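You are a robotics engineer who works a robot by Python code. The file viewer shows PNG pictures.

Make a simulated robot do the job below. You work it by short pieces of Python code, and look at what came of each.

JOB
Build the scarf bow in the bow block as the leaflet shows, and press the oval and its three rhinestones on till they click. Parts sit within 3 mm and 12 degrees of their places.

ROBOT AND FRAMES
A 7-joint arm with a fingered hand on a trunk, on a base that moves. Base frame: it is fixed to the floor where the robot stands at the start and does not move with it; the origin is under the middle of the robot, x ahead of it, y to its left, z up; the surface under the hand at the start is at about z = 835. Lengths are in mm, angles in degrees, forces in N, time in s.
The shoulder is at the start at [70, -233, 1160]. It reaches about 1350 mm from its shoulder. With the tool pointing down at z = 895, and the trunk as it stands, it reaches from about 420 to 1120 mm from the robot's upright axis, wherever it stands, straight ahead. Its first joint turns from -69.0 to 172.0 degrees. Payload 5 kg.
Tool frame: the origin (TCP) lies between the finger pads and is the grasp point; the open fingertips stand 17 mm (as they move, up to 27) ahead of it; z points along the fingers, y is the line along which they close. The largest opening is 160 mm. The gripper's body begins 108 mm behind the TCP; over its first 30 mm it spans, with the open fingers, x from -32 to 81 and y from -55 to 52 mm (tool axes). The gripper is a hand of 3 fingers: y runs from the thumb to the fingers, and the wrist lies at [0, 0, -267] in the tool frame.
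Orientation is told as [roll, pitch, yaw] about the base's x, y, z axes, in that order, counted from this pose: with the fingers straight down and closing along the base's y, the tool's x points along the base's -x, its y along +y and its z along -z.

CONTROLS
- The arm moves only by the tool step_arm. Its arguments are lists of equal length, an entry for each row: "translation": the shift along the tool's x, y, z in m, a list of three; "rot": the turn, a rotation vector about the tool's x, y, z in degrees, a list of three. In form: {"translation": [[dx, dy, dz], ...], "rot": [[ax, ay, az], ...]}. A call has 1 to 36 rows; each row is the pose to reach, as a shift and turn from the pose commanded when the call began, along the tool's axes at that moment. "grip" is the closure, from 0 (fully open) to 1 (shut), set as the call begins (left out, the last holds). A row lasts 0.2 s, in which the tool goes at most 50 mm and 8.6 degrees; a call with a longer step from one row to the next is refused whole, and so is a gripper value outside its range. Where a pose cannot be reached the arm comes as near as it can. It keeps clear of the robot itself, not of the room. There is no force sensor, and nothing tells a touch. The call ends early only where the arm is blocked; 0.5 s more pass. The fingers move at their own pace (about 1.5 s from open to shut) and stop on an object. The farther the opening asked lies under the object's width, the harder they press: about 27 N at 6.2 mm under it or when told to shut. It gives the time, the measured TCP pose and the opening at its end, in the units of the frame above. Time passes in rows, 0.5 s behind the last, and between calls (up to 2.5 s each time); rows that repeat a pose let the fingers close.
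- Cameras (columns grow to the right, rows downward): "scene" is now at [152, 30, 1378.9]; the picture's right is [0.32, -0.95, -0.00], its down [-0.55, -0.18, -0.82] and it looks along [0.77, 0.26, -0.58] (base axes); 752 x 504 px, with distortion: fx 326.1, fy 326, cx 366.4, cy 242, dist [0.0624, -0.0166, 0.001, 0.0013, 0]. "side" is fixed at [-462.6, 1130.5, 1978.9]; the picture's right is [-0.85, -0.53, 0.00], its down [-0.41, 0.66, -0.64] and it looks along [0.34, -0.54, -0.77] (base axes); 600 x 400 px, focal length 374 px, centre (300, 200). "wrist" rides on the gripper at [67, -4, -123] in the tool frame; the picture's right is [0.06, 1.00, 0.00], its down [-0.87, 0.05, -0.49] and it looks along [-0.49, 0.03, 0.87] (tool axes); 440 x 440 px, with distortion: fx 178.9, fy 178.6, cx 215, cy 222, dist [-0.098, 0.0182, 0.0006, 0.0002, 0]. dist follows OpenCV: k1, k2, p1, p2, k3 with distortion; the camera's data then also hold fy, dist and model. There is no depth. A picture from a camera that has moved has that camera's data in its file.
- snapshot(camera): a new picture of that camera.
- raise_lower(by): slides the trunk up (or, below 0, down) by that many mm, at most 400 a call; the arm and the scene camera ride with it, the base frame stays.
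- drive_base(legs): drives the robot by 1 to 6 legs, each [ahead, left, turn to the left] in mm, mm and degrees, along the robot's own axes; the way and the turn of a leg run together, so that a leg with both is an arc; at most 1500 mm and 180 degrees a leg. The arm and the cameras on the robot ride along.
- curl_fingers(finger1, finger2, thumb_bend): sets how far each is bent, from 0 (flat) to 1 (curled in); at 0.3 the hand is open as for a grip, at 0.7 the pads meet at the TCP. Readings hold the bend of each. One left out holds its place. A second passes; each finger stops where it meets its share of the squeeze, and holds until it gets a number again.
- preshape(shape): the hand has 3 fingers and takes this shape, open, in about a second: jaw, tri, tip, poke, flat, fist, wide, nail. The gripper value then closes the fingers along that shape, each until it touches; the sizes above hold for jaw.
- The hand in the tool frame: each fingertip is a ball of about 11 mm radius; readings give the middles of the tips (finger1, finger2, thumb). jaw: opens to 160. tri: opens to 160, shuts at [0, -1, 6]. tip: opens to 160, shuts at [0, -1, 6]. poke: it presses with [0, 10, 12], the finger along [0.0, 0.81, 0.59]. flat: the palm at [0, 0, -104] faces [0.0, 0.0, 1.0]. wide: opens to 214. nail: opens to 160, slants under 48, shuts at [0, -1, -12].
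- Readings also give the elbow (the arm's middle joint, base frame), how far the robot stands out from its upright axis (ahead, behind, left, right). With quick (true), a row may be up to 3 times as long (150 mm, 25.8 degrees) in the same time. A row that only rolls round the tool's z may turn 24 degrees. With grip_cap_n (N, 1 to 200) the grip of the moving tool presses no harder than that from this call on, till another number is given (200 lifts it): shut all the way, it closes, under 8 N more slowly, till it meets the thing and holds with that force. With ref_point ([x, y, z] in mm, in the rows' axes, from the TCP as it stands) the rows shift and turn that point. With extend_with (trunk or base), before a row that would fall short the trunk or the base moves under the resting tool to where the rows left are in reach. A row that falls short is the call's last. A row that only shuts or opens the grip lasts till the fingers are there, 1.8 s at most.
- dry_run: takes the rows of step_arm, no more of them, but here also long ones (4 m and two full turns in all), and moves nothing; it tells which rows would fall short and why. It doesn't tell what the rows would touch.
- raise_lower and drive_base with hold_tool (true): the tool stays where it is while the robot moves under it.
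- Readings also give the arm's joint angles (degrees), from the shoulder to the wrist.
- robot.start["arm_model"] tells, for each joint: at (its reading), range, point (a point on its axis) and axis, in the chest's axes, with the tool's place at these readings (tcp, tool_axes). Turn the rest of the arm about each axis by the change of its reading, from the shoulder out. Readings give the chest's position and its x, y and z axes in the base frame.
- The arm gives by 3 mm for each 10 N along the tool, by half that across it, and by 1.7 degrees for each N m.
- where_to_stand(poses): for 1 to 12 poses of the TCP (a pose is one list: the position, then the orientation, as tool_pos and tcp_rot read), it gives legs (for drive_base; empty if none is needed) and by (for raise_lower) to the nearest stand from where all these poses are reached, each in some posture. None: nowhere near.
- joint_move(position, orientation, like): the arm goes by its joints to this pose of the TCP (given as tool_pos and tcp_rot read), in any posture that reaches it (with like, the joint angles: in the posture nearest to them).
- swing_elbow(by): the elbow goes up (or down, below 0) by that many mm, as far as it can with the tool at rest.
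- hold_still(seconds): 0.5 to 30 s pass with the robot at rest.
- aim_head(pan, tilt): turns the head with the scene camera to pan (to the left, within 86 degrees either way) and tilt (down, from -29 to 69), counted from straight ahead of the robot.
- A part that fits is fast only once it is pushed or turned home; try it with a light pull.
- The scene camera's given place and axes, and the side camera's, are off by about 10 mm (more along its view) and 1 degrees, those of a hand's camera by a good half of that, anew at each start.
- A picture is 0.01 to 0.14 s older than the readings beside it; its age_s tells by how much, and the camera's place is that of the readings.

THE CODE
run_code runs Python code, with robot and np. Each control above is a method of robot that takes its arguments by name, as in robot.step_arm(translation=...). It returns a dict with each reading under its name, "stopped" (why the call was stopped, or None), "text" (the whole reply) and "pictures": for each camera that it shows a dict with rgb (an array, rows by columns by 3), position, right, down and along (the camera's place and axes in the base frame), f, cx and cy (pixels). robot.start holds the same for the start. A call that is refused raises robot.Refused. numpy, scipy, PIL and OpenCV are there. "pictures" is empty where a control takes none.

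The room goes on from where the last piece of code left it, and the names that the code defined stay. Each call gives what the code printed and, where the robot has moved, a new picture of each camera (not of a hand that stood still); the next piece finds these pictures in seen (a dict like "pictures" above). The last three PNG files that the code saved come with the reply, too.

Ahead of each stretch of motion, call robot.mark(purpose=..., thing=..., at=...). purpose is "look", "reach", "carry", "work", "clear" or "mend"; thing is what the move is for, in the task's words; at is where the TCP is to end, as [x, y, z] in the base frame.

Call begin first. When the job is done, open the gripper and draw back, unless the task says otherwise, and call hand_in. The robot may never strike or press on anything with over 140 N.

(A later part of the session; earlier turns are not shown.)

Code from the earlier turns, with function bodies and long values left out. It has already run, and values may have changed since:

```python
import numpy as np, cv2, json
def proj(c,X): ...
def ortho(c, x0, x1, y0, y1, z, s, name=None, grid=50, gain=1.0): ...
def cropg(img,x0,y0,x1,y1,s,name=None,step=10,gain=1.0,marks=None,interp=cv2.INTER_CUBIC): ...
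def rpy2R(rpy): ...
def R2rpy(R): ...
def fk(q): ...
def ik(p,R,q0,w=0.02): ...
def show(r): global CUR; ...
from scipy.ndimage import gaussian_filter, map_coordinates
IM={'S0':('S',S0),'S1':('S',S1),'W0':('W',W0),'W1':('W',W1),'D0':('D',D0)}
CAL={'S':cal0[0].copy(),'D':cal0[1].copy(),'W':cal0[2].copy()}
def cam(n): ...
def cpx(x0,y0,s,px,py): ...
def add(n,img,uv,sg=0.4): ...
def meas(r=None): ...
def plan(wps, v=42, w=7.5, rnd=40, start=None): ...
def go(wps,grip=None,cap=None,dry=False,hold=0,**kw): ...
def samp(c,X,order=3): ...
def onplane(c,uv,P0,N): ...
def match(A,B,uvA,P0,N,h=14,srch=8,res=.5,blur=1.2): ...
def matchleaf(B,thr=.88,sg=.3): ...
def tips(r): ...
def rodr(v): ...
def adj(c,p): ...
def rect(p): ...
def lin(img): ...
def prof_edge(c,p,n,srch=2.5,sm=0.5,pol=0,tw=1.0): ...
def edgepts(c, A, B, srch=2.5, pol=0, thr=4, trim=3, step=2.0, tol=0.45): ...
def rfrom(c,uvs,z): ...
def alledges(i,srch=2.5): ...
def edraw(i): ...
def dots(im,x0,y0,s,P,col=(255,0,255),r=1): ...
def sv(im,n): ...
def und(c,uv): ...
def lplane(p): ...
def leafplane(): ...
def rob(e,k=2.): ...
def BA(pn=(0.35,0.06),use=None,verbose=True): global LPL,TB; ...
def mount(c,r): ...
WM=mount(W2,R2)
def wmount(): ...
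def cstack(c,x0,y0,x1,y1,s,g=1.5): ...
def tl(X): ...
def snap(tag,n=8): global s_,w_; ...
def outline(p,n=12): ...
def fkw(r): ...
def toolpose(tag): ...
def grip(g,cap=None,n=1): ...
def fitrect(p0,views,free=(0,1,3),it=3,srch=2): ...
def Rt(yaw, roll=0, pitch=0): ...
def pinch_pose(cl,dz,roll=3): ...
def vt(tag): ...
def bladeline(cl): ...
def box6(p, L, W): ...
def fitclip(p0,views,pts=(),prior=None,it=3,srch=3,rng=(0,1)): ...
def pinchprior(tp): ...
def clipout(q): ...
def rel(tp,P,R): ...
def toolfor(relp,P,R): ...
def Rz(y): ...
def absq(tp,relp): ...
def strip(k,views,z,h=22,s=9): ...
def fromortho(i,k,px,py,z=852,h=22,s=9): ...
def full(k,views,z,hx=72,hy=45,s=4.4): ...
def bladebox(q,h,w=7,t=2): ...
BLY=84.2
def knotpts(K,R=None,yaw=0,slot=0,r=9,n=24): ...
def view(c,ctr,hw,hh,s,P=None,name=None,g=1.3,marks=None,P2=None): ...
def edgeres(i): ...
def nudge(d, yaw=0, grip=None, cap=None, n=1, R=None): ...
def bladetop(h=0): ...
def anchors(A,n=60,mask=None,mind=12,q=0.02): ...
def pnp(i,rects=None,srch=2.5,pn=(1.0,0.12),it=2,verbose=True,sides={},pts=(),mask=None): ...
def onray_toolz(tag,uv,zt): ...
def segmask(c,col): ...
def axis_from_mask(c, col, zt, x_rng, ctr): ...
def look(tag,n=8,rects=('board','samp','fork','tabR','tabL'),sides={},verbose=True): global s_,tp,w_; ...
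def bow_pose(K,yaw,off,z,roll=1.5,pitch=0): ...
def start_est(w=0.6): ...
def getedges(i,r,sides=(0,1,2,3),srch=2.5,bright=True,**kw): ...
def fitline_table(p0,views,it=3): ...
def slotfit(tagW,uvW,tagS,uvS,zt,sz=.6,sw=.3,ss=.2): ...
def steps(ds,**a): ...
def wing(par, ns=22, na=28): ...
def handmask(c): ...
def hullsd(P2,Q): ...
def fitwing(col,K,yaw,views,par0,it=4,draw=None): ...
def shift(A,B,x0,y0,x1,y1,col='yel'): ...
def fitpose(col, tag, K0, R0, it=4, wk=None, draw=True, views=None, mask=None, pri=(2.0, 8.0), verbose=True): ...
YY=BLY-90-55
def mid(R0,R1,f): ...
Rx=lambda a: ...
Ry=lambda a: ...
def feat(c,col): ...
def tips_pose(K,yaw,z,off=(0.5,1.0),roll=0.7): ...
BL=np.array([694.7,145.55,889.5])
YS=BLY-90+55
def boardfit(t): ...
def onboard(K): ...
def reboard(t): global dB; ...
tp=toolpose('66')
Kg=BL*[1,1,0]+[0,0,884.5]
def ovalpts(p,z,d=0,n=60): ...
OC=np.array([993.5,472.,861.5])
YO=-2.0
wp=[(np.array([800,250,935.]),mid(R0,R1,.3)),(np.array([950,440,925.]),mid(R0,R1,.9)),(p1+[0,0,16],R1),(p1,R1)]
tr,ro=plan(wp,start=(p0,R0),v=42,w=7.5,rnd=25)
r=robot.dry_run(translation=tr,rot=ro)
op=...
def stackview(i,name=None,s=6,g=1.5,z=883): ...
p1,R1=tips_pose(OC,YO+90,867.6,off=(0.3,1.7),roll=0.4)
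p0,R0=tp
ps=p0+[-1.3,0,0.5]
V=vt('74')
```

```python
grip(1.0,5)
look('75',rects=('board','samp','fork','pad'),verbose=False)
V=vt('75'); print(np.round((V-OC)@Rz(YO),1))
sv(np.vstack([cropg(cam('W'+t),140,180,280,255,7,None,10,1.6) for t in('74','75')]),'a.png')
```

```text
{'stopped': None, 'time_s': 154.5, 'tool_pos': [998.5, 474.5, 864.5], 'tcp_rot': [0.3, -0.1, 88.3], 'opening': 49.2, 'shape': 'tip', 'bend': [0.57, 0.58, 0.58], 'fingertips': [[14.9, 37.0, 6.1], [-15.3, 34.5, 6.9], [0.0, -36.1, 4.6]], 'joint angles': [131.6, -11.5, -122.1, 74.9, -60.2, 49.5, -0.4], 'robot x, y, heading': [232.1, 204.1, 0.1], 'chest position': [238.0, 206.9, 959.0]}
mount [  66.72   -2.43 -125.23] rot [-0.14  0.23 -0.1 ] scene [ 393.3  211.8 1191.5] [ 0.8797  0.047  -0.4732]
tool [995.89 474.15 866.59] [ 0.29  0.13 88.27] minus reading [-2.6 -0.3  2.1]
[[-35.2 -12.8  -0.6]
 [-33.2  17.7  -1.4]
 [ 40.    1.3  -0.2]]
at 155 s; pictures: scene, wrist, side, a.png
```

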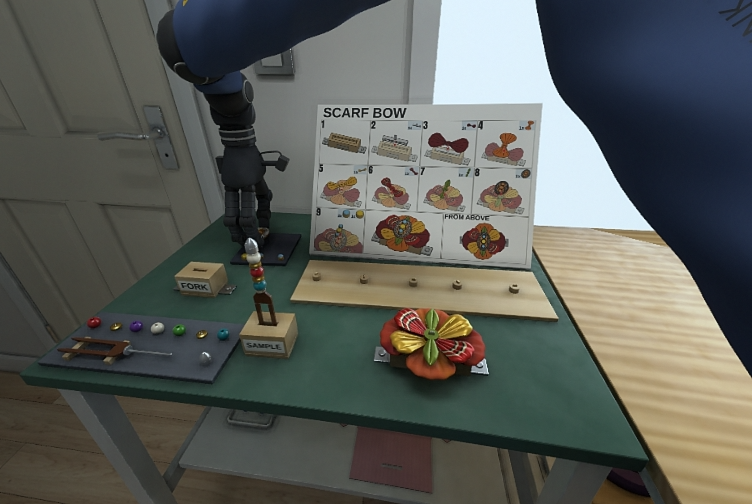

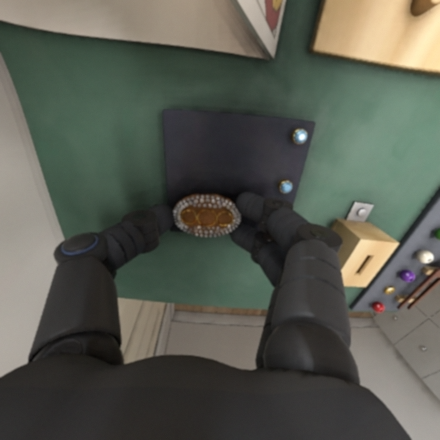

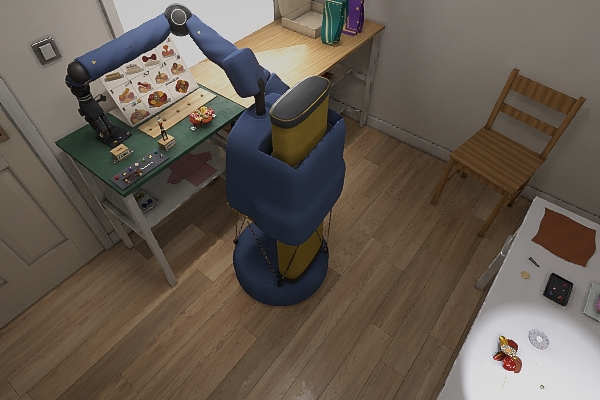

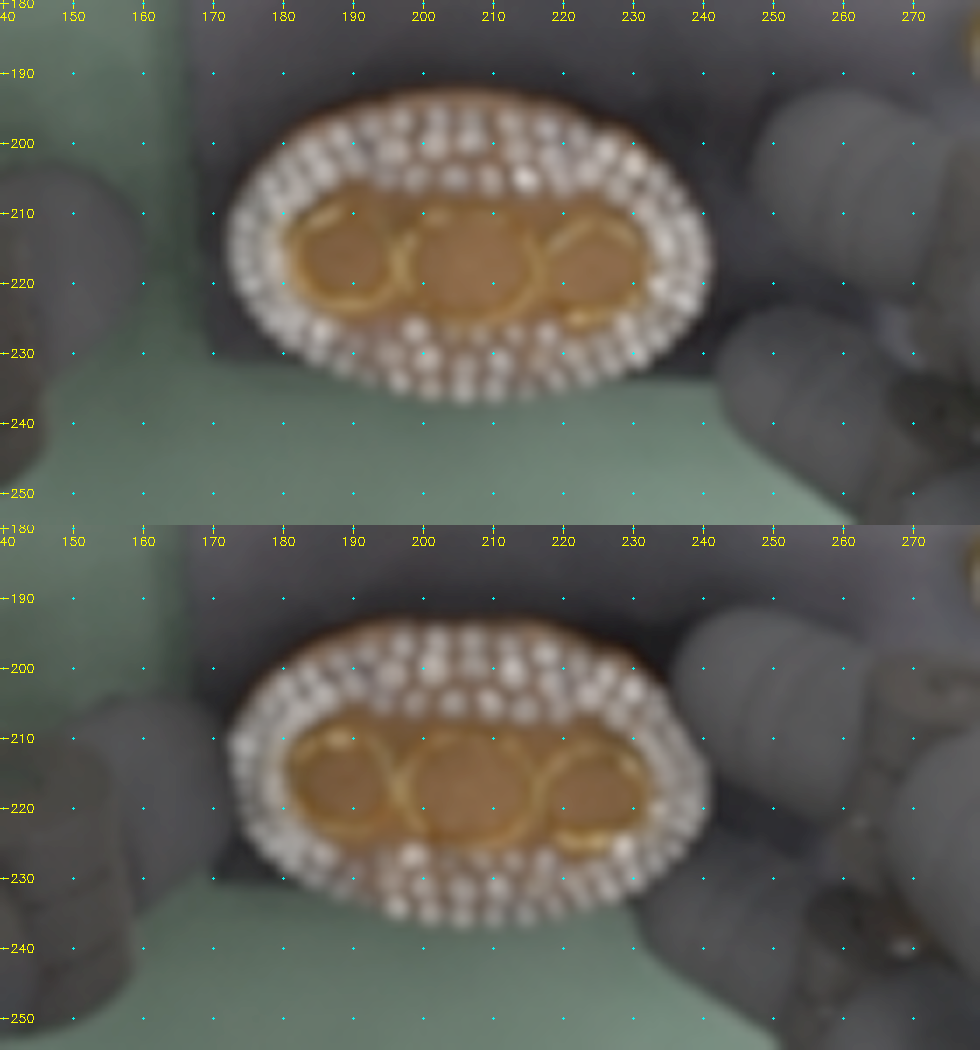

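```python
robot.mark(purpose='carry',thing='oval',at=[696,146,912])
steps([[0,0,1.5],[0,0,5],[0,0,10],[0,0,14]],grip=0.77,grip_cap_n=5)
look('76',rects=('board','samp','fork','pad'),verbose=False)
sv(np.vstack([cropg(cam('W'+t),140,180,280,255,7,None,10,1.6) for t in('75','76')]),'a.png')
def ecc(A,B,b,mode=cv2.MOTION_AFFINE,sm=1.2,ch=None):
    f=lambda c:np.ascontiguousarray(cv2.GaussianBlur(np.log(c['f32'].mean(2)+10) if ch is None else ch(c),(0,0),sm)[b[1]:b[3],b[0]:b[2]]).astype(np.float32)
    M=np.eye(2,3,dtype=np.float32); cc,M=cv2.findTransformECC(f(A),f(B),M,mode,(3,300,1e-7),None,1)
    ctr=np.array([(b[2]-b[0])/2,(b[3]-b[1])/2,1]); return round(cc,4),np.round(M@ctr-ctr[:2],2),np.round(M[:,:2],4)
print(ecc(cam('W75'),cam('W76'),(178,199,236,231)))
view(cam('S76'),OC,36,30,14,name='b.png',g=1.9)
```

```text
{'stopped': None, 'time_s': 155.7, 'tool_pos': [998.7, 473.2, 880.7], 'tcp_rot': [0.3, -0.1, 88.3], 'opening': 49.2, 'shape': 'tip', 'bend': [0.57, 0.58, 0.58], 'fingertips': [[14.9, 37.0, 6.1], [-15.3, 34.5, 6.9], [0.0, -36.1, 4.6]], 'joint angles': [132.4, -11.5, -122.2, 74.2, -60.7, 50.8, -1.2], 'robot x, y, heading': [232.1, 204.1, 0.1], 'chest position': [237.9, 206.8, 959.0]}
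mount [  67.09   -3.55 -124.14] rot [-0.1   0.09 -0.12] scene [ 393.2  211.8 1191.5] [ 0.8797  0.047  -0.4731]
tool [997.17 472.61 881.25] [ 0.31 -0.22 88.22] minus reading [-1.5 -0.6  0.6]
Traceback (most recent call last):
  File "code131", line 9, in <module>
    print(ecc(cam('W75'),cam('W76'),(178,199,236,231)))
          ~~~^^^^^^^^^^^^^^^^^^^^^^^^^^^^^^^^^^^^^^^^^
  File "code131", line 7, in ecc
    M=np.eye(2,3,dtype=np.float32); cc,M=cv2.findTransformECC(f(A),f(B),M,mode,(3,300,1e-7),None,1)
                                         ~~~~~~~~~~~~~~~~~~~~^^^^^^^^^^^^^^^^^^^^^^^^^^^^^^^^^^^^^^
cv2.error: OpenCV(4.12.0) /io/opencv/modules/video/src/ecc.cpp:589: error: (-7:Iterations do not converge) The algorithm stopped before its convergence. The correlation is going to be minimized. Images may be uncorrelated or non-overlapped in function 'findTransformECC'
at 156 s; pictures: scene, wrist, side, a.png
```

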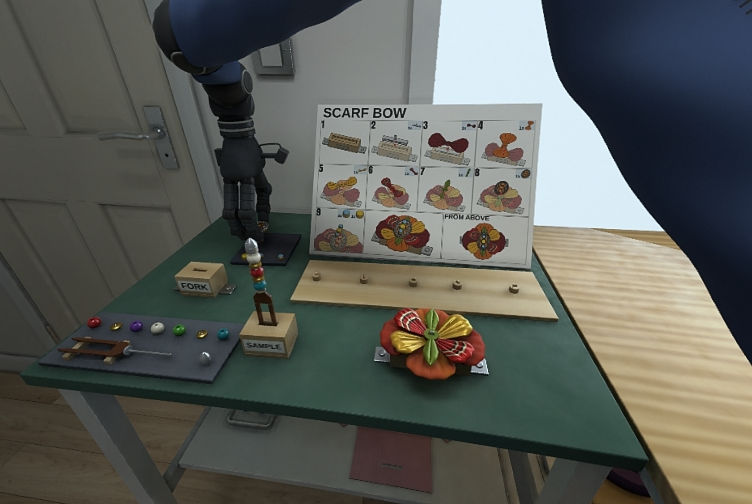

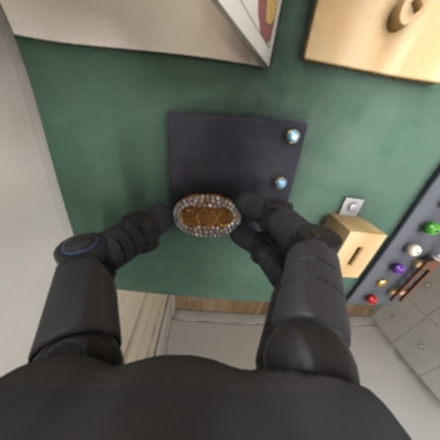

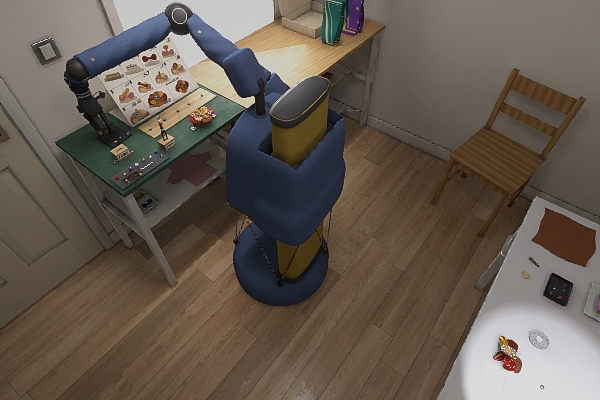

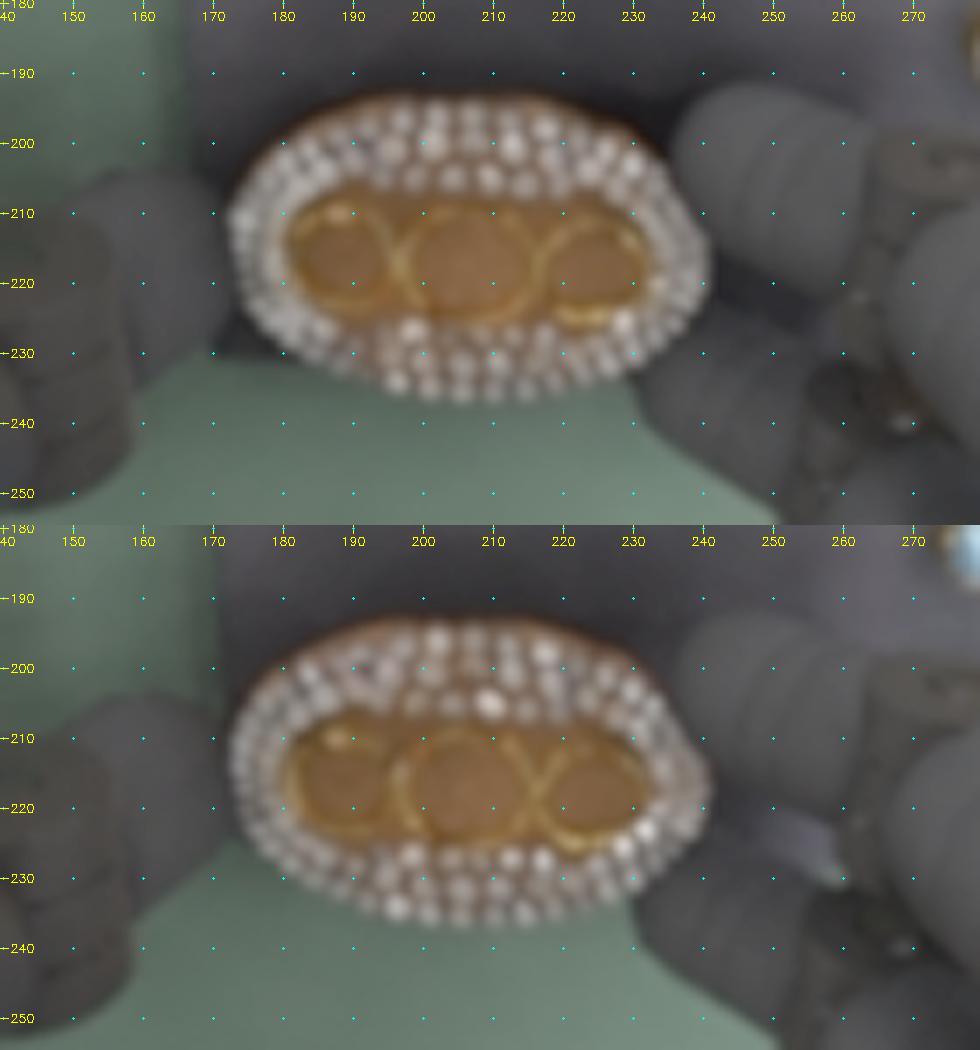

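```python
from scipy.optimize import minimize
def gold(c):
    f=np.log(c['f32']+6); v=(f[...,1]-f[...,2])+1.2*(f[...,1]-f[...,0])+0.6*f.mean(2)
    return cv2.GaussianBlur(v,(0,0),0.6)-cv2.GaussianBlur(v,(0,0),2.2)
def rings(C,R,sp=15.3,r0=8.2,r1=6.6,n=40):
    a=np.linspace(0,2*np.pi,n,endpoint=False); U=np.c_[np.cos(a),np.sin(a),0*a]
    return C+np.r_[U*r1+[-sp,0,0],U*r0,U*r1+[sp,0,0]]@R.T
def fitrings(c,G,C0,R0,free=True,shape=(15.3,8.2,6.6),mask=None):
    def f(p):
        P=rings(C0+R0@np.array([p[0],p[1],0]),R0@Rz(p[2]),*(np.array(shape)+(p[3:] if free else 0))); uv=proj(c,P)
        v=map_coordinates(G,[uv[:,1],uv[:,0]],order=1); v=np.tanh(v/.08)
        return -(v if mask is None else v[mask]).mean()
    best=None
    for dx in(-.8,0,.8):
        for dy in(-.8,0,.8):
            x0=np.r_[dx,dy,0,0,0,0][:6 if free else 3]; s=minimize(f,x0,method='Nelder-Mead',options=dict(initial_simplex=np.r_[[x0],x0+.4*np.eye(len(x0))],xatol=.01,fatol=1e-5))
            if best is None or s.fun<best.fun: best=s
    p=best.x; return C0+R0@np.array([p[0],p[1],0]),R0@Rz(p[2]),np.array(shape)+(p[3:] if free else 0),-best.fun
m=adj(WM,CAL['W']); RT=np.array([[0,-1,0],[-1,0,0],[0,0,-1.]])   # oval x = -tool y, oval z = up
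ims=[]
for t in('74','75','76'):
    G=gold(IM['W'+t][1]); C,R_,sh,sc=fitrings(m,G,onray_toolz(t,(206.5,217.0),4.0),RT)
    print(t,np.round(C,2),round(np.degrees(np.arctan2((RT.T@R_)[1,0],(RT.T@R_)[0,0])),2),np.round(sh,2),round(sc,2))
    im=cropg(IM['W'+t][1],168,188,246,242,6,None,10,1.6); dots(im,168,188,6,proj(m,rings(C,R_,*sh)),(0,255,0),1); ims.append(np.vstack([im,np.clip(128+cv2.resize(G[188:242,168:246],None,fx=6,fy=6,interpolation=cv2.INTER_CUBIC)*600,0,255).astype(np.uint8)[...,None].repeat(3,2)]))
sv(np.hstack(ims),'a.png')
for i in('W9','W10','W11','W73'):
    G=gold(IM[i][1]); C2,R2_,sh2,sc=fitrings(cam(i),G,OC+[0,0,1.5],Rz(YO)); print(i,np.round(C2,2),round(np.degrees(np.arctan2(R2_[1,0],R2_[0,0])),2),np.round(sh2,2),round(sc,2))
```

```text
74 [1.74 3.19 4.  ] -0.6 [14.74  7.77  6.37] 0.51
75 [1.8  3.25 4.  ] -1.1 [14.91  7.75  6.46] 0.47
76 [1.66 3.15 4.  ] -1.55 [14.94  7.77  6.46] 0.5
W9 [993.42 472.28 863.  ] -2.21 [14.81  7.91  6.41] 0.3
W10 [994.54 472.12 863.  ] -2.25 [15.21  8.03  6.49] 0.38
W11 [993.55 472.73 863.  ] -2.2 [14.98  8.03  6.51] 0.36
W73 [993.69 471.05 863.  ] -2.66 [14.47  7.85  6.24] 0.53
at 156 s; pictures: a.png
```

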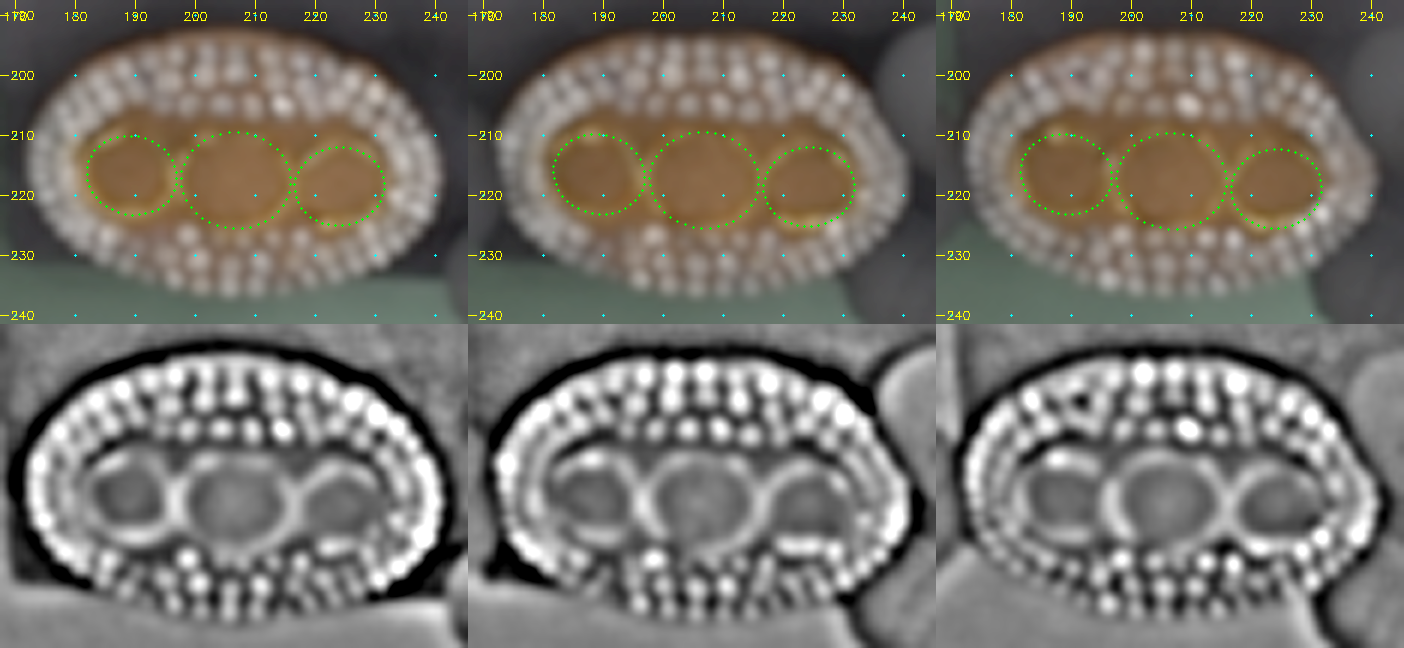

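```python
relo=(np.array([1.72,3.18,4.0]),Rt(88.3,0.3,-0.05).T@Rz(88.3-90-1.1))
RO=Rz(BLY-90)
p1,R1=toolfor(relo,BL+[0,0,19],RO); p0,R0=start_est(.5); print(p1,R2rpy(R1))
wp=[(p0+[-12,-8,38],mid(R0,R1,.1)),(np.array([800,250,932.]),mid(R0,R1,.7)),(p1+[14,14,14],R1),(p1+[0,0,7],R1),(p1,R1)]
tr,ro=plan(wp,start=(p0,R0),v=40,w=7.5,rnd=20); r=robot.dry_run(translation=tr,rot=ro); print(len(tr),r['text'][:100])
if 'every row' in r['text']:
    go(wp,start=(p0,R0),v=40,w=7.5,rnd=20)
    look('77',rects=('board','samp','fork','tabR','tabL'))
    C,R_,sh,sc=fitrings(m,gold(IM['W77'][1]),relo[0],RT); print('in hand',np.round(C,2),round(np.degrees(np.arctan2((RT.T@R_)[1,0],(RT.T@R_)[0,0])),2),np.round(sh,2),round(sc,2))
    On=tp[0]+tp[1]@relo[0]; print('oval',On-BL)
    view(cam('W77'),On,70,60,7,P=rings(On,tp[1]@relo[1],15,7.9,6.45),P2=bladetop(),name='a.png',g=1.3)
    op2=np.array([*On[:2],BLY-90,30,21])
    view(cam('S77'),On,60,50,9,P=ovalpts(op2,On[2]-1.5),P2=bladetop(),name='b.png',g=1.6)
    sv(cropg(cam('S77'),228,218,305,272,15,None,10,1.9),'c.png')
```

```text
[698.03078623 146.99847427 912.48479427] [ 3.00e-01 -5.00e-02  8.53e+01]
15 every row is in reach
fingertips at the last pose, as now bent (base frame): [[660.0, 136.0, 905.0],
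15 rows
{'stopped': None, 'time_s': 159.7, 'tool_pos': [697.7, 145.8, 910.6], 'tcp_rot': [0.0, 0.4, 85.6], 'opening': 49.1, 'shape': 'tip', 'bend': [0.57, 0.58, 0.58], 'fingertips': [[14.9, 37.0, 6.1], [-15.3, 34.5, 6.9], [0.0, -36.1, 4.6]], 'joint angles': [147.2, 29.2, -109.4, 134.5, -61.2, 42.0, 21.8], 'robot x, y, heading': [232.1, 204.1, 0.1], 'chest position': [236.6, 203.1, 959.5]}
mount [  66.4    -4.64 -123.44] rot [-0.15  0.06  0.07] scene [ 391.5  208.5 1191.6] [ 0.8804  0.0482 -0.4718]
W77 dp [ 0.45 -0.97 -0.68 -0.1  -0.01 -0.01] cost 41.3 edges [('board', 0, 49), ('board', 2, 25), ('board', 3, 17), ('samp', 0, 6), ('samp', 1, 11), ('samp', 2, 6), ('samp', 3, 9), ('tabR', 0, 12), ('tabR', 1, 19), ('tabR', 2, 10), ('tabL', 0, 6), ('tabL', 2, 4)] pts 0
tool [697.77 144.61 911.81] [-0.11  0.44 85.63] minus reading [ 0.1 -1.2  1.2]
in hand [1.52 2.31 4.  ] -1.04 [14.82  8.05  6.06] 0.31
oval [-0.22968766 -2.44387328 18.31672382]
a.png origin 137 158 scale 7
b.png origin 373 269 scale 9
at 160 s; pictures: scene, wrist, side, a.png, b.png, c.png
```

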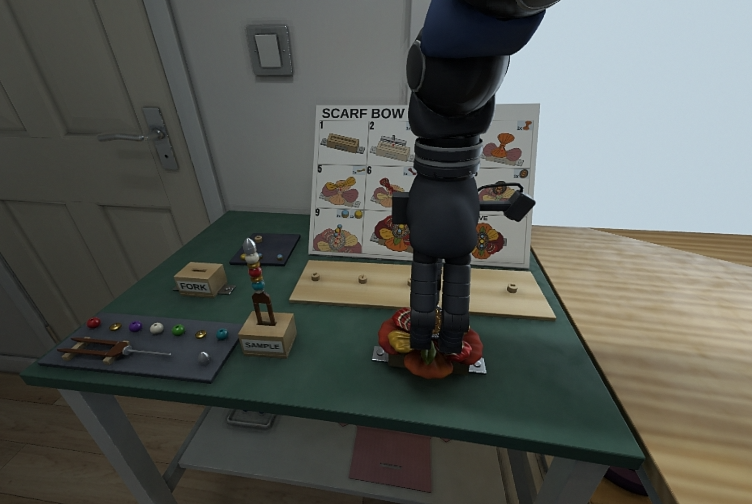

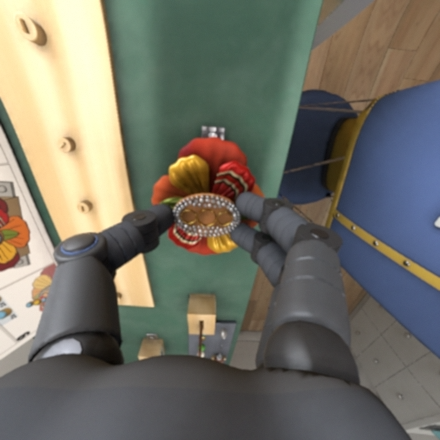

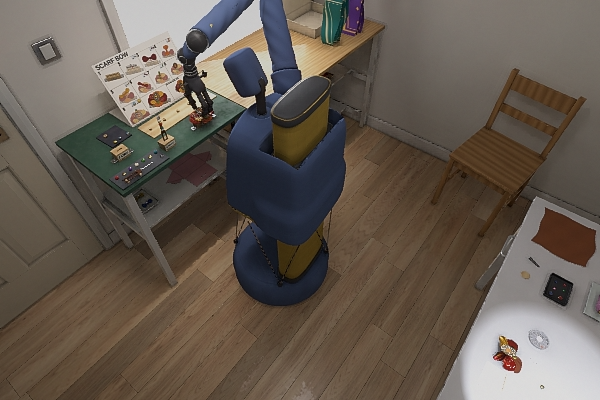

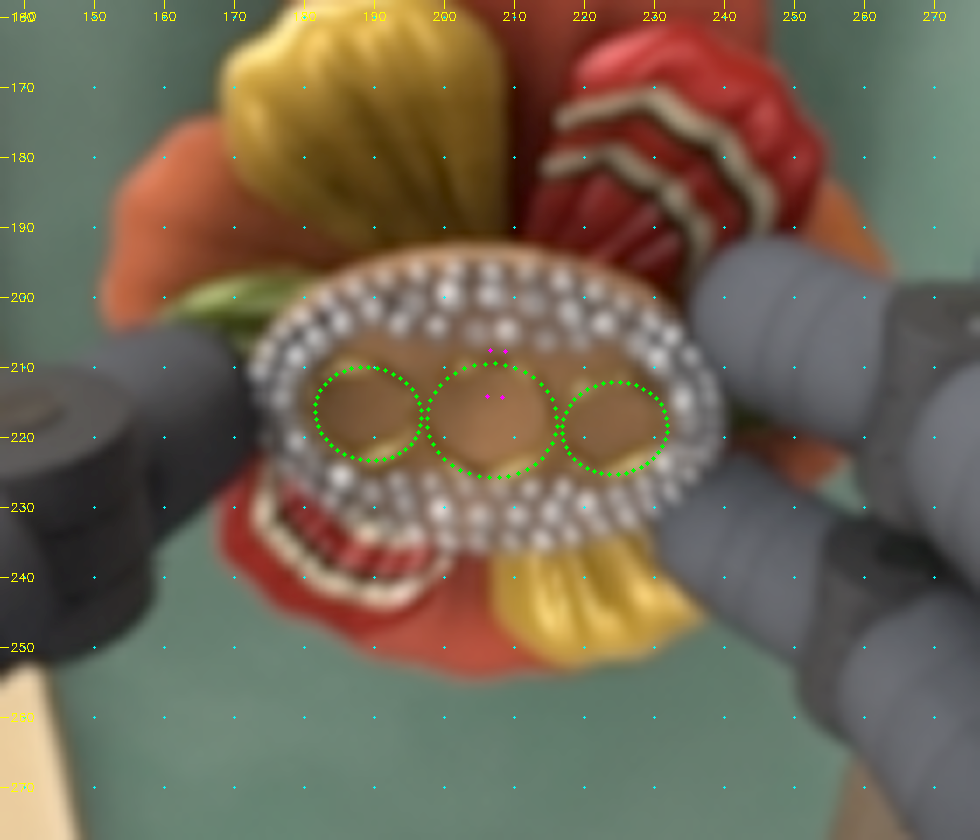

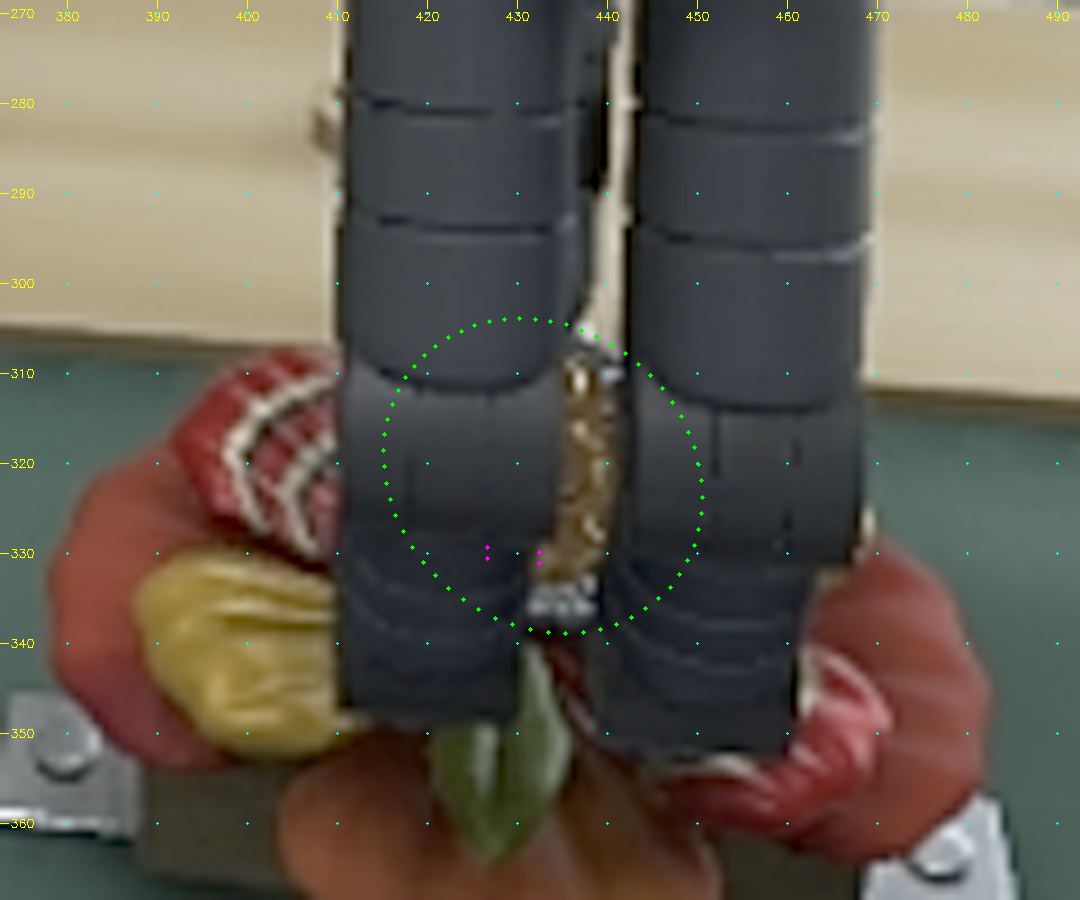

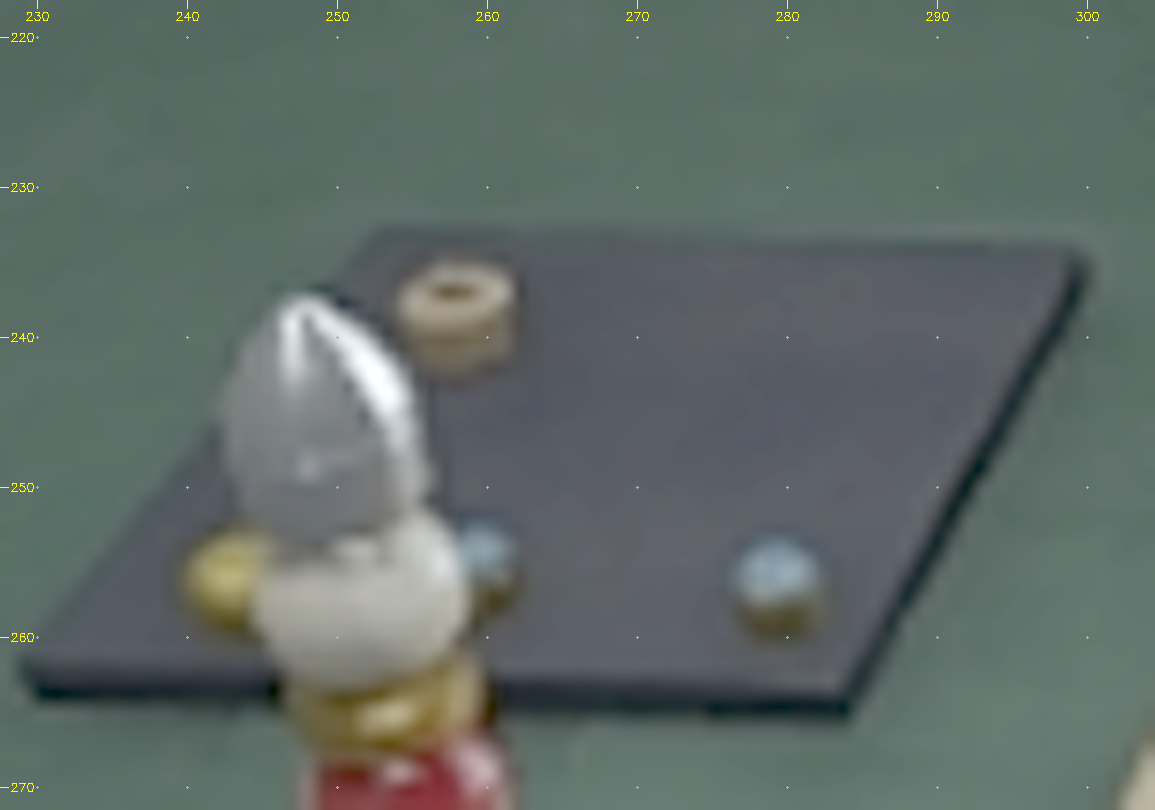

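```python
c=cam('S77')
for z in(843,849,851,853,855,862.5): print(z,np.round(proj(c,np.array([993.5,472.2,z])),1))
sat=lambda c:np.log(c['f32'][...,0]+6)-np.log(c['f32'][...,2]+6)
for a in('75','76'): print(ecc(cam('W'+a),cam('W77'),(177,201,237,231),cv2.MOTION_EUCLIDEAN,1.0,sat))
sv(np.vstack([cropg(cam('W'+t),160,186,255,242,11,None,10,1.6) for t in('76','77')]),'a.png')
ims=[]
for z in (850,852,854):
    im=cropg(c,248,228,270,248,20,None,10,1.9); a=np.linspace(0,2*np.pi,30); U=np.c_[np.cos(a),np.sin(a),0*a]
    dots(im,248,228,20,proj(c,np.array([993.5,472.2,z])+U*7.5),(0,255,0),1); dots(im,248,228,20,proj(c,np.array([993.5,472.2,843])+U*7.5),(255,0,255),1); ims.append(im)
sv(np.hstack(ims),'b.png')
```

```text
843 [258.5 241.7]
849 [258.  239.3]
851 [257.8 238.5]
853 [257.6 237.7]
855 [257.4 236.8]
862.5 [256.8 233.8]
(0.9644, array([-0.26, -0.39]), array([[ 0.9991, -0.0422],
       [ 0.0422,  0.9991]], dtype=float32))
(0.965, array([ 0.1 , -0.08]), array([[ 0.9989, -0.0475],
       [ 0.0475,  0.9989]], dtype=float32))
at 160 s; pictures: a.png, b.png
```

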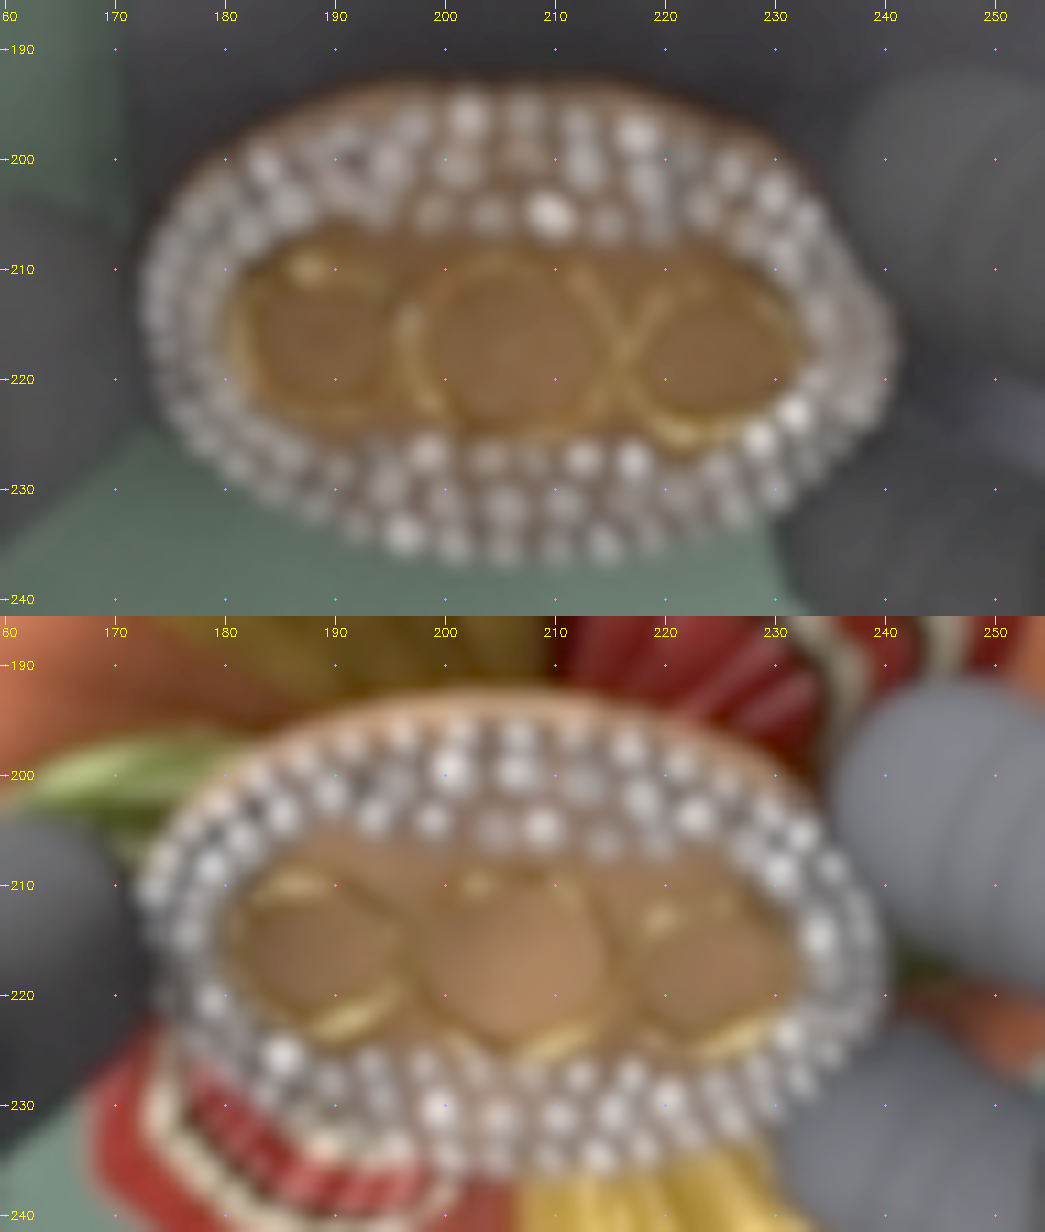

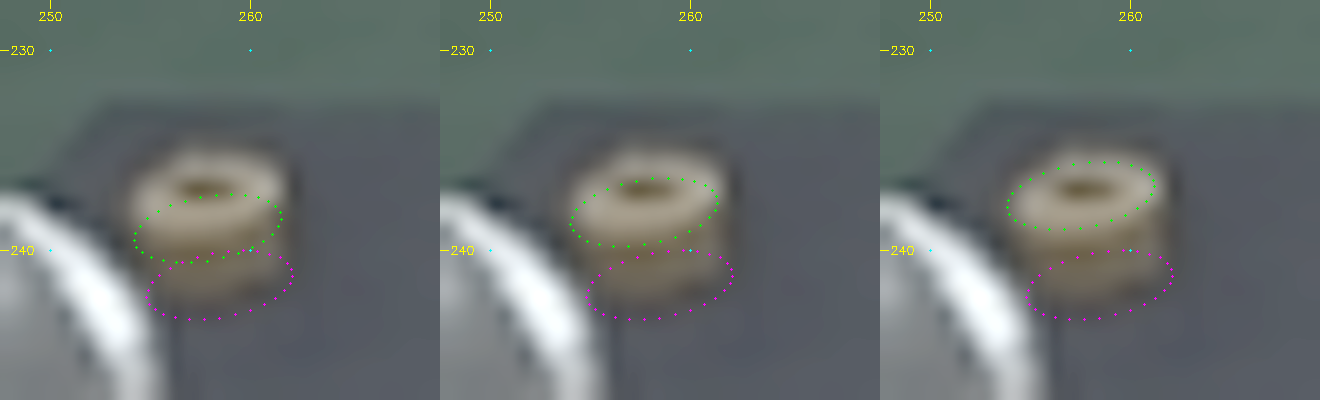

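```python
def orthof(c,x0,x1,y0,y1,z,s):
    xs=x1-(np.arange(int((x1-x0)*s))+.5)/s; ys=y1-(np.arange(int((y1-y0)*s))+.5)/s
    X=np.stack(np.broadcast_arrays(xs[:,None],ys[None,:],z),-1); uv=proj(c,X).astype(np.float32)
    return cv2.remap(c['f32'].astype(np.float32),uv[...,0],uv[...,1],cv2.INTER_CUBIC)
def reg(iA,iB,box,z,s=3,show_=None):
    # where B's picture puts a patch minus where A's does (mm)
    out=[]; A=orthof(cam(iA),*box,z,s); B=orthof(cam(iB),*box,z,s)
    f=lambda I:np.ascontiguousarray(cv2.GaussianBlur(np.log(np.clip(I[...,1],0,None)+8)-.7*np.log(np.clip(I[...,0],0,None)+8),(0,0),1.5)).astype(np.float32)
    M=np.eye(2,3,dtype=np.float32); cc,M=cv2.findTransformECC(f(A),f(B),M,cv2.MOTION_TRANSLATION,(3,200,1e-6),None,1)
    if show_ is not None: show_.append(np.clip(np.vstack([A,B])*1.3,0,255).astype(np.uint8))
    return round(cc,3),np.round([-M[1,2]/s,-M[0,2]/s],2)
PATCH={'strR':((655,688,100,126),886.5),'yelR':((700,738,86,116),886.),'tab':((672,704,68,88),840.)}
for ref in('W72','W71'):
    L=[]
    for k,(b,z) in PATCH.items(): print(ref,k,reg(ref,'W77',b,z,show_=L))
sv(cv2.resize(np.hstack([np.pad(x,((0,230-len(x)),(0,4),(0,0))) for x in L]),None,fx=3,fy=3),'a.png')
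```

```text
W72 strR (0.986, array([0.34, 0.01], dtype=float32))
W72 yelR (0.974, array([ 0.11, -0.09], dtype=float32))
W72 tab (0.932, array([0.5, 3.3], dtype=float32))
W71 strR (0.986, array([-0.01,  0.15], dtype=float32))
W71 yelR (0.979, array([0.12, 0.01], dtype=float32))
W71 tab (0.947, array([-0.08,  0.18], dtype=float32))
at 160 s; pictures: a.png
```

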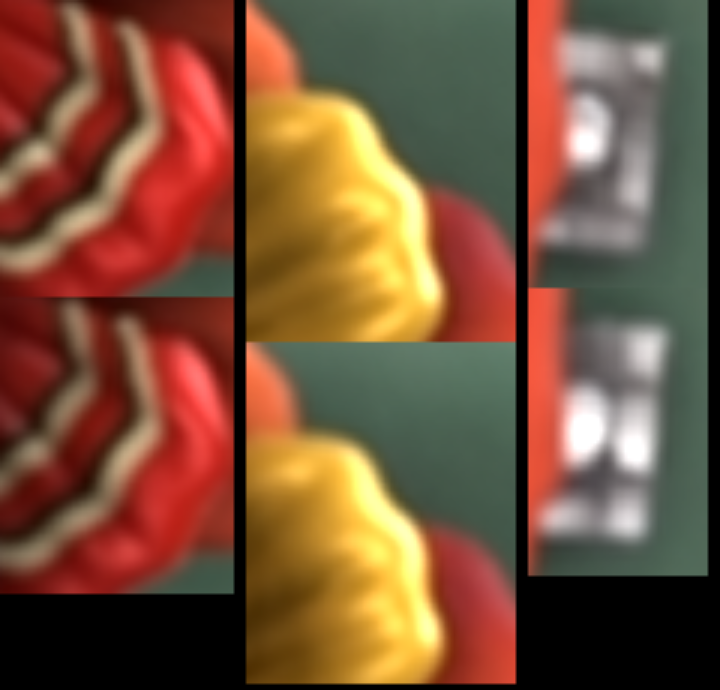

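```python
BL=np.array([694.75,145.45,889.5]); relo=(np.array([1.8,2.9,4.0]),relo[1])
steps([[0,0.6,-1.5],[0,1.2,-4.2],[0,1.3,-6.4]])
look('78',rects=('board','samp','fork','tabR','tabL'),verbose=False)
On=tp[0]+tp[1]@relo[0]; print('oval',On-BL, R2rpy(tp[1]))
for k,(b,z) in PATCH.items(): print(k,reg('W71','W78',b,z))
print(ecc(cam('W77'),cam('W78'),(177,201,237,231),cv2.MOTION_TRANSLATION,1.0,sat))
view(cam('W78'),On,70,60,7,P=rings(On,tp[1]@relo[1],15,7.9,6.45),P2=bladetop(),name='a.png',g=1.3)
```

```text
{'stopped': None, 'time_s': 160.8, 'tool_pos': [698.4, 148.8, 904.5], 'tcp_rot': [0.0, 0.4, 85.6], 'opening': 49.1, 'shape': 'tip', 'bend': [0.57, 0.58, 0.58], 'fingertips': [[14.9, 37.0, 6.1], [-15.3, 34.5, 6.9], [0.0, -36.1, 4.6]], 'joint angles': [146.6, 28.9, -109.3, 134.7, -61.0, 41.3, 22.3], 'robot x, y, heading': [232.1, 204.1, 0.1], 'chest position': [236.6, 203.2, 959.5]}
mount [  67.54   -4.23 -124.33] rot [-0.13  0.2   0.08] scene [ 391.6  208.5 1191.6] [ 0.8804  0.0483 -0.4718]
tool [697.64 147.34 906.2 ] [-0.15  0.39 85.66] minus reading [-0.8 -1.5  1.7]
oval [-0.13043408  0.2879183  12.70559768] [-0.14810914  0.39291053 85.6603035 ]
strR (0.989, array([-0.02,  0.12], dtype=float32))
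yelR (0.99, array([0.06, 0.04], dtype=float32))
tab (0.974, array([-0.09, -0.23], dtype=float32))
(0.9986, array([-0.12, -0.  ]), array([[1., 0.],
       [0., 1.]], dtype=float32))
a.png origin 136 158 scale 7
at 161 s; pictures: scene, wrist, side, a.png
```

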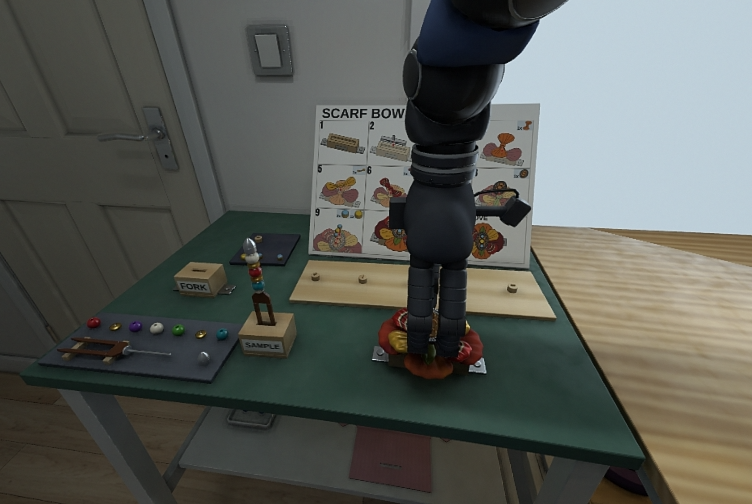

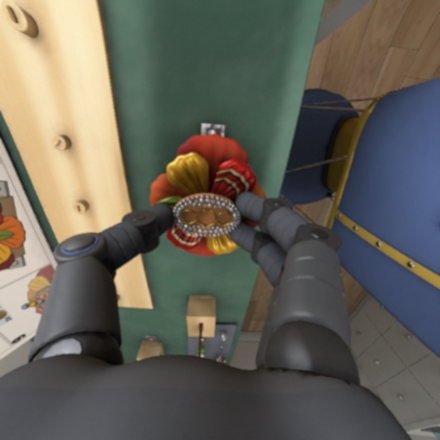

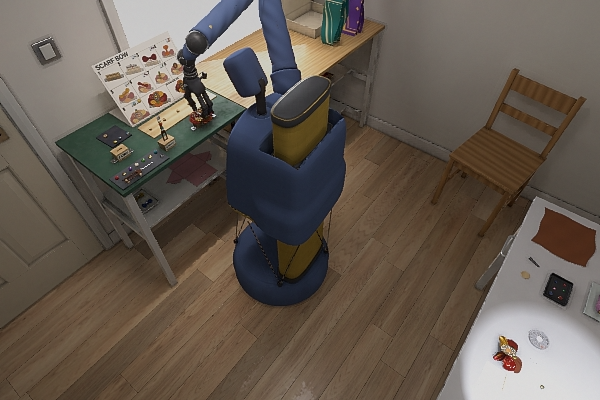

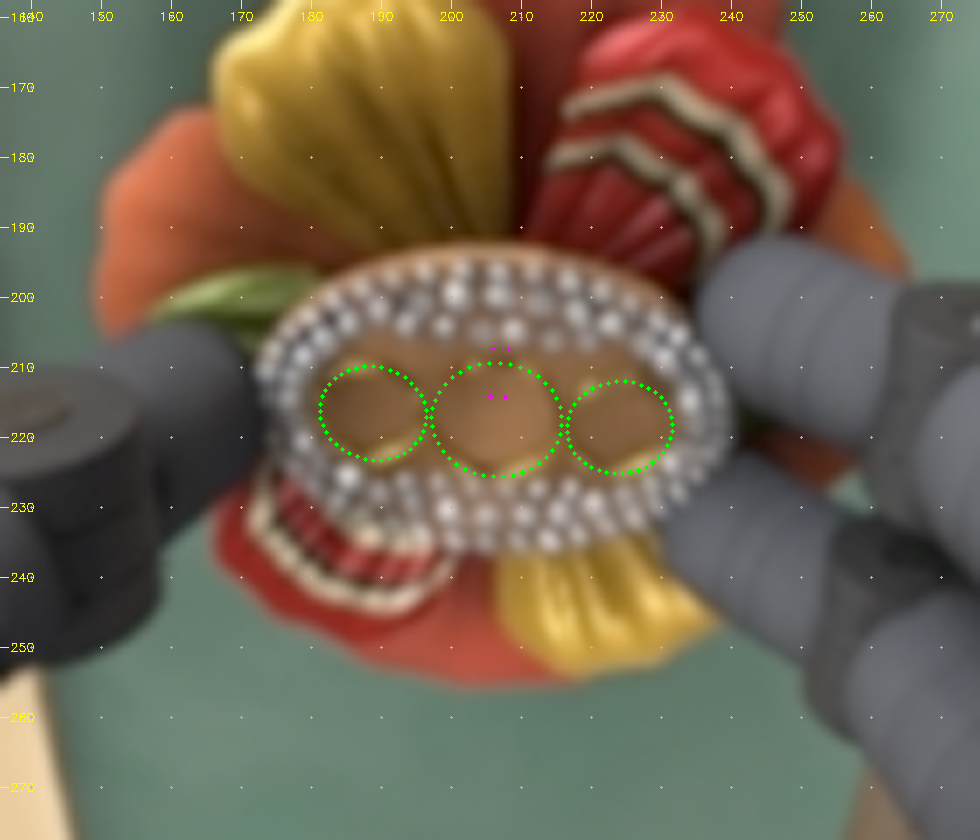

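```python
import inspect
from PIL import Image
print(IM['W78'].keys() if isinstance(IM['W78'],dict) else type(IM['W78']))
c=cam('W78')
view(c,BL,150,150,3,name='a.png')
view(cam('S78'),BL,70,70,7,name='b.png')
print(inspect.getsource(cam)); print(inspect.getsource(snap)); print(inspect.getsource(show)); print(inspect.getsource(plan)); print(CUR)
```

```text
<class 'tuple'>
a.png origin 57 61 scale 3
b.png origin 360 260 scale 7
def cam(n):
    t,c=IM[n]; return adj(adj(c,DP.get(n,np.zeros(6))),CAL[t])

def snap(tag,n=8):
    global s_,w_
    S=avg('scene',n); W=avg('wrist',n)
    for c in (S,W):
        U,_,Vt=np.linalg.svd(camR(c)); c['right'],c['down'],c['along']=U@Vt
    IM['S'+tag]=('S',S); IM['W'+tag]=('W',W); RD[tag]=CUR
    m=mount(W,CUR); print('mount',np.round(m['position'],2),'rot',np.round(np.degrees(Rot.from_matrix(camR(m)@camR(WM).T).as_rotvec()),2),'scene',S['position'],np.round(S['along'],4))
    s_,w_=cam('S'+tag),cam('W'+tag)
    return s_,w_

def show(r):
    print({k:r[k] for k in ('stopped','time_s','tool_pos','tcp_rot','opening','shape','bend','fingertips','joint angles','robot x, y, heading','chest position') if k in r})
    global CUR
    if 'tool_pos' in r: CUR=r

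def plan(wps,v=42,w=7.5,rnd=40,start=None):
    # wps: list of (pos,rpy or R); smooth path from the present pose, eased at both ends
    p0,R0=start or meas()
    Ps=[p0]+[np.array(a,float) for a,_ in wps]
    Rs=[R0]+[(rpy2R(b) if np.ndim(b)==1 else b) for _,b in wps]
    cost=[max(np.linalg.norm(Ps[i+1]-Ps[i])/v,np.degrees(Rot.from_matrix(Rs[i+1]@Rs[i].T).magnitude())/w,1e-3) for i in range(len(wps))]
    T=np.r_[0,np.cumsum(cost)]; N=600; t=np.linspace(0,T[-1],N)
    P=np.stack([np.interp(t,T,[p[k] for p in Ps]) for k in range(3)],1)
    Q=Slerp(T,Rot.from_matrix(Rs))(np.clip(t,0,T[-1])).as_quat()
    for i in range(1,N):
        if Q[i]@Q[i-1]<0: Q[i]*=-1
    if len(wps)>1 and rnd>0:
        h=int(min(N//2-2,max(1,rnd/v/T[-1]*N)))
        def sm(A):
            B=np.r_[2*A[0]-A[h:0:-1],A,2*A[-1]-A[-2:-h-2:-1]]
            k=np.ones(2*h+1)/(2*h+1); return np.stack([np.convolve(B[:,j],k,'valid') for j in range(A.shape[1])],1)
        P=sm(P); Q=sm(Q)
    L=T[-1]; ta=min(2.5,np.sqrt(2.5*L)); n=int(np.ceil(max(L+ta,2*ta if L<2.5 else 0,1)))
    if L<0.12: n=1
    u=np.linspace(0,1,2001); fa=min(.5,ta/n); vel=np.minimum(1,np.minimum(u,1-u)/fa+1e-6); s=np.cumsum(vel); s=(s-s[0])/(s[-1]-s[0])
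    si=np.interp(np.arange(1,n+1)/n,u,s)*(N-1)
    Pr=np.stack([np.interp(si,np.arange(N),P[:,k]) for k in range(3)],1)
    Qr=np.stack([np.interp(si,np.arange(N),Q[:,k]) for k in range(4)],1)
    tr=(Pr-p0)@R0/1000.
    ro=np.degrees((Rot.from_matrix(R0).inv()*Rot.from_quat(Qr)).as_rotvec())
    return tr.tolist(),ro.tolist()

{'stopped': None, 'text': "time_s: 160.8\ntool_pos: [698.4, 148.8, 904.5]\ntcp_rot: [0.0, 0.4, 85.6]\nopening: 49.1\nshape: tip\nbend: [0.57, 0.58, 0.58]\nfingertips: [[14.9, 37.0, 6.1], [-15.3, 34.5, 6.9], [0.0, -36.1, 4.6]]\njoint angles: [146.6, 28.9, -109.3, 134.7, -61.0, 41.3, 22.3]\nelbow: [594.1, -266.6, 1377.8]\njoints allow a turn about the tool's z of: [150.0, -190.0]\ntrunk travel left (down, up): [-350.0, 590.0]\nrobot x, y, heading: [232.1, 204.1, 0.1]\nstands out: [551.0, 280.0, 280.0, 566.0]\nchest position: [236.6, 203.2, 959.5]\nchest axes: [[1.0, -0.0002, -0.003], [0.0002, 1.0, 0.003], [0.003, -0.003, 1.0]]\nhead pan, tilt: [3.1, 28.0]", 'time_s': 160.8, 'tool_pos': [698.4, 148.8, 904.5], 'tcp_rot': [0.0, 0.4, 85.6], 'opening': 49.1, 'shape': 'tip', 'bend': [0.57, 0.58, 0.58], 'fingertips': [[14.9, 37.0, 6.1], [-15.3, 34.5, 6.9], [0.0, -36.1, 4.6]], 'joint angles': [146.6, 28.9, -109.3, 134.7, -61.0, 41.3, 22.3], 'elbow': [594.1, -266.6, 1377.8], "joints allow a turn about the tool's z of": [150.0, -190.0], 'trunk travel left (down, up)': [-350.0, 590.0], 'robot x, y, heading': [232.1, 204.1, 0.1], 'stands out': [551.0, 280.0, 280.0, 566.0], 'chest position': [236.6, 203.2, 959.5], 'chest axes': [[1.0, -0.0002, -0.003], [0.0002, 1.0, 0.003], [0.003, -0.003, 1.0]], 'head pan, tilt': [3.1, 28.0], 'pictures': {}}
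at 161 s; pictures: a.png, b.png
```

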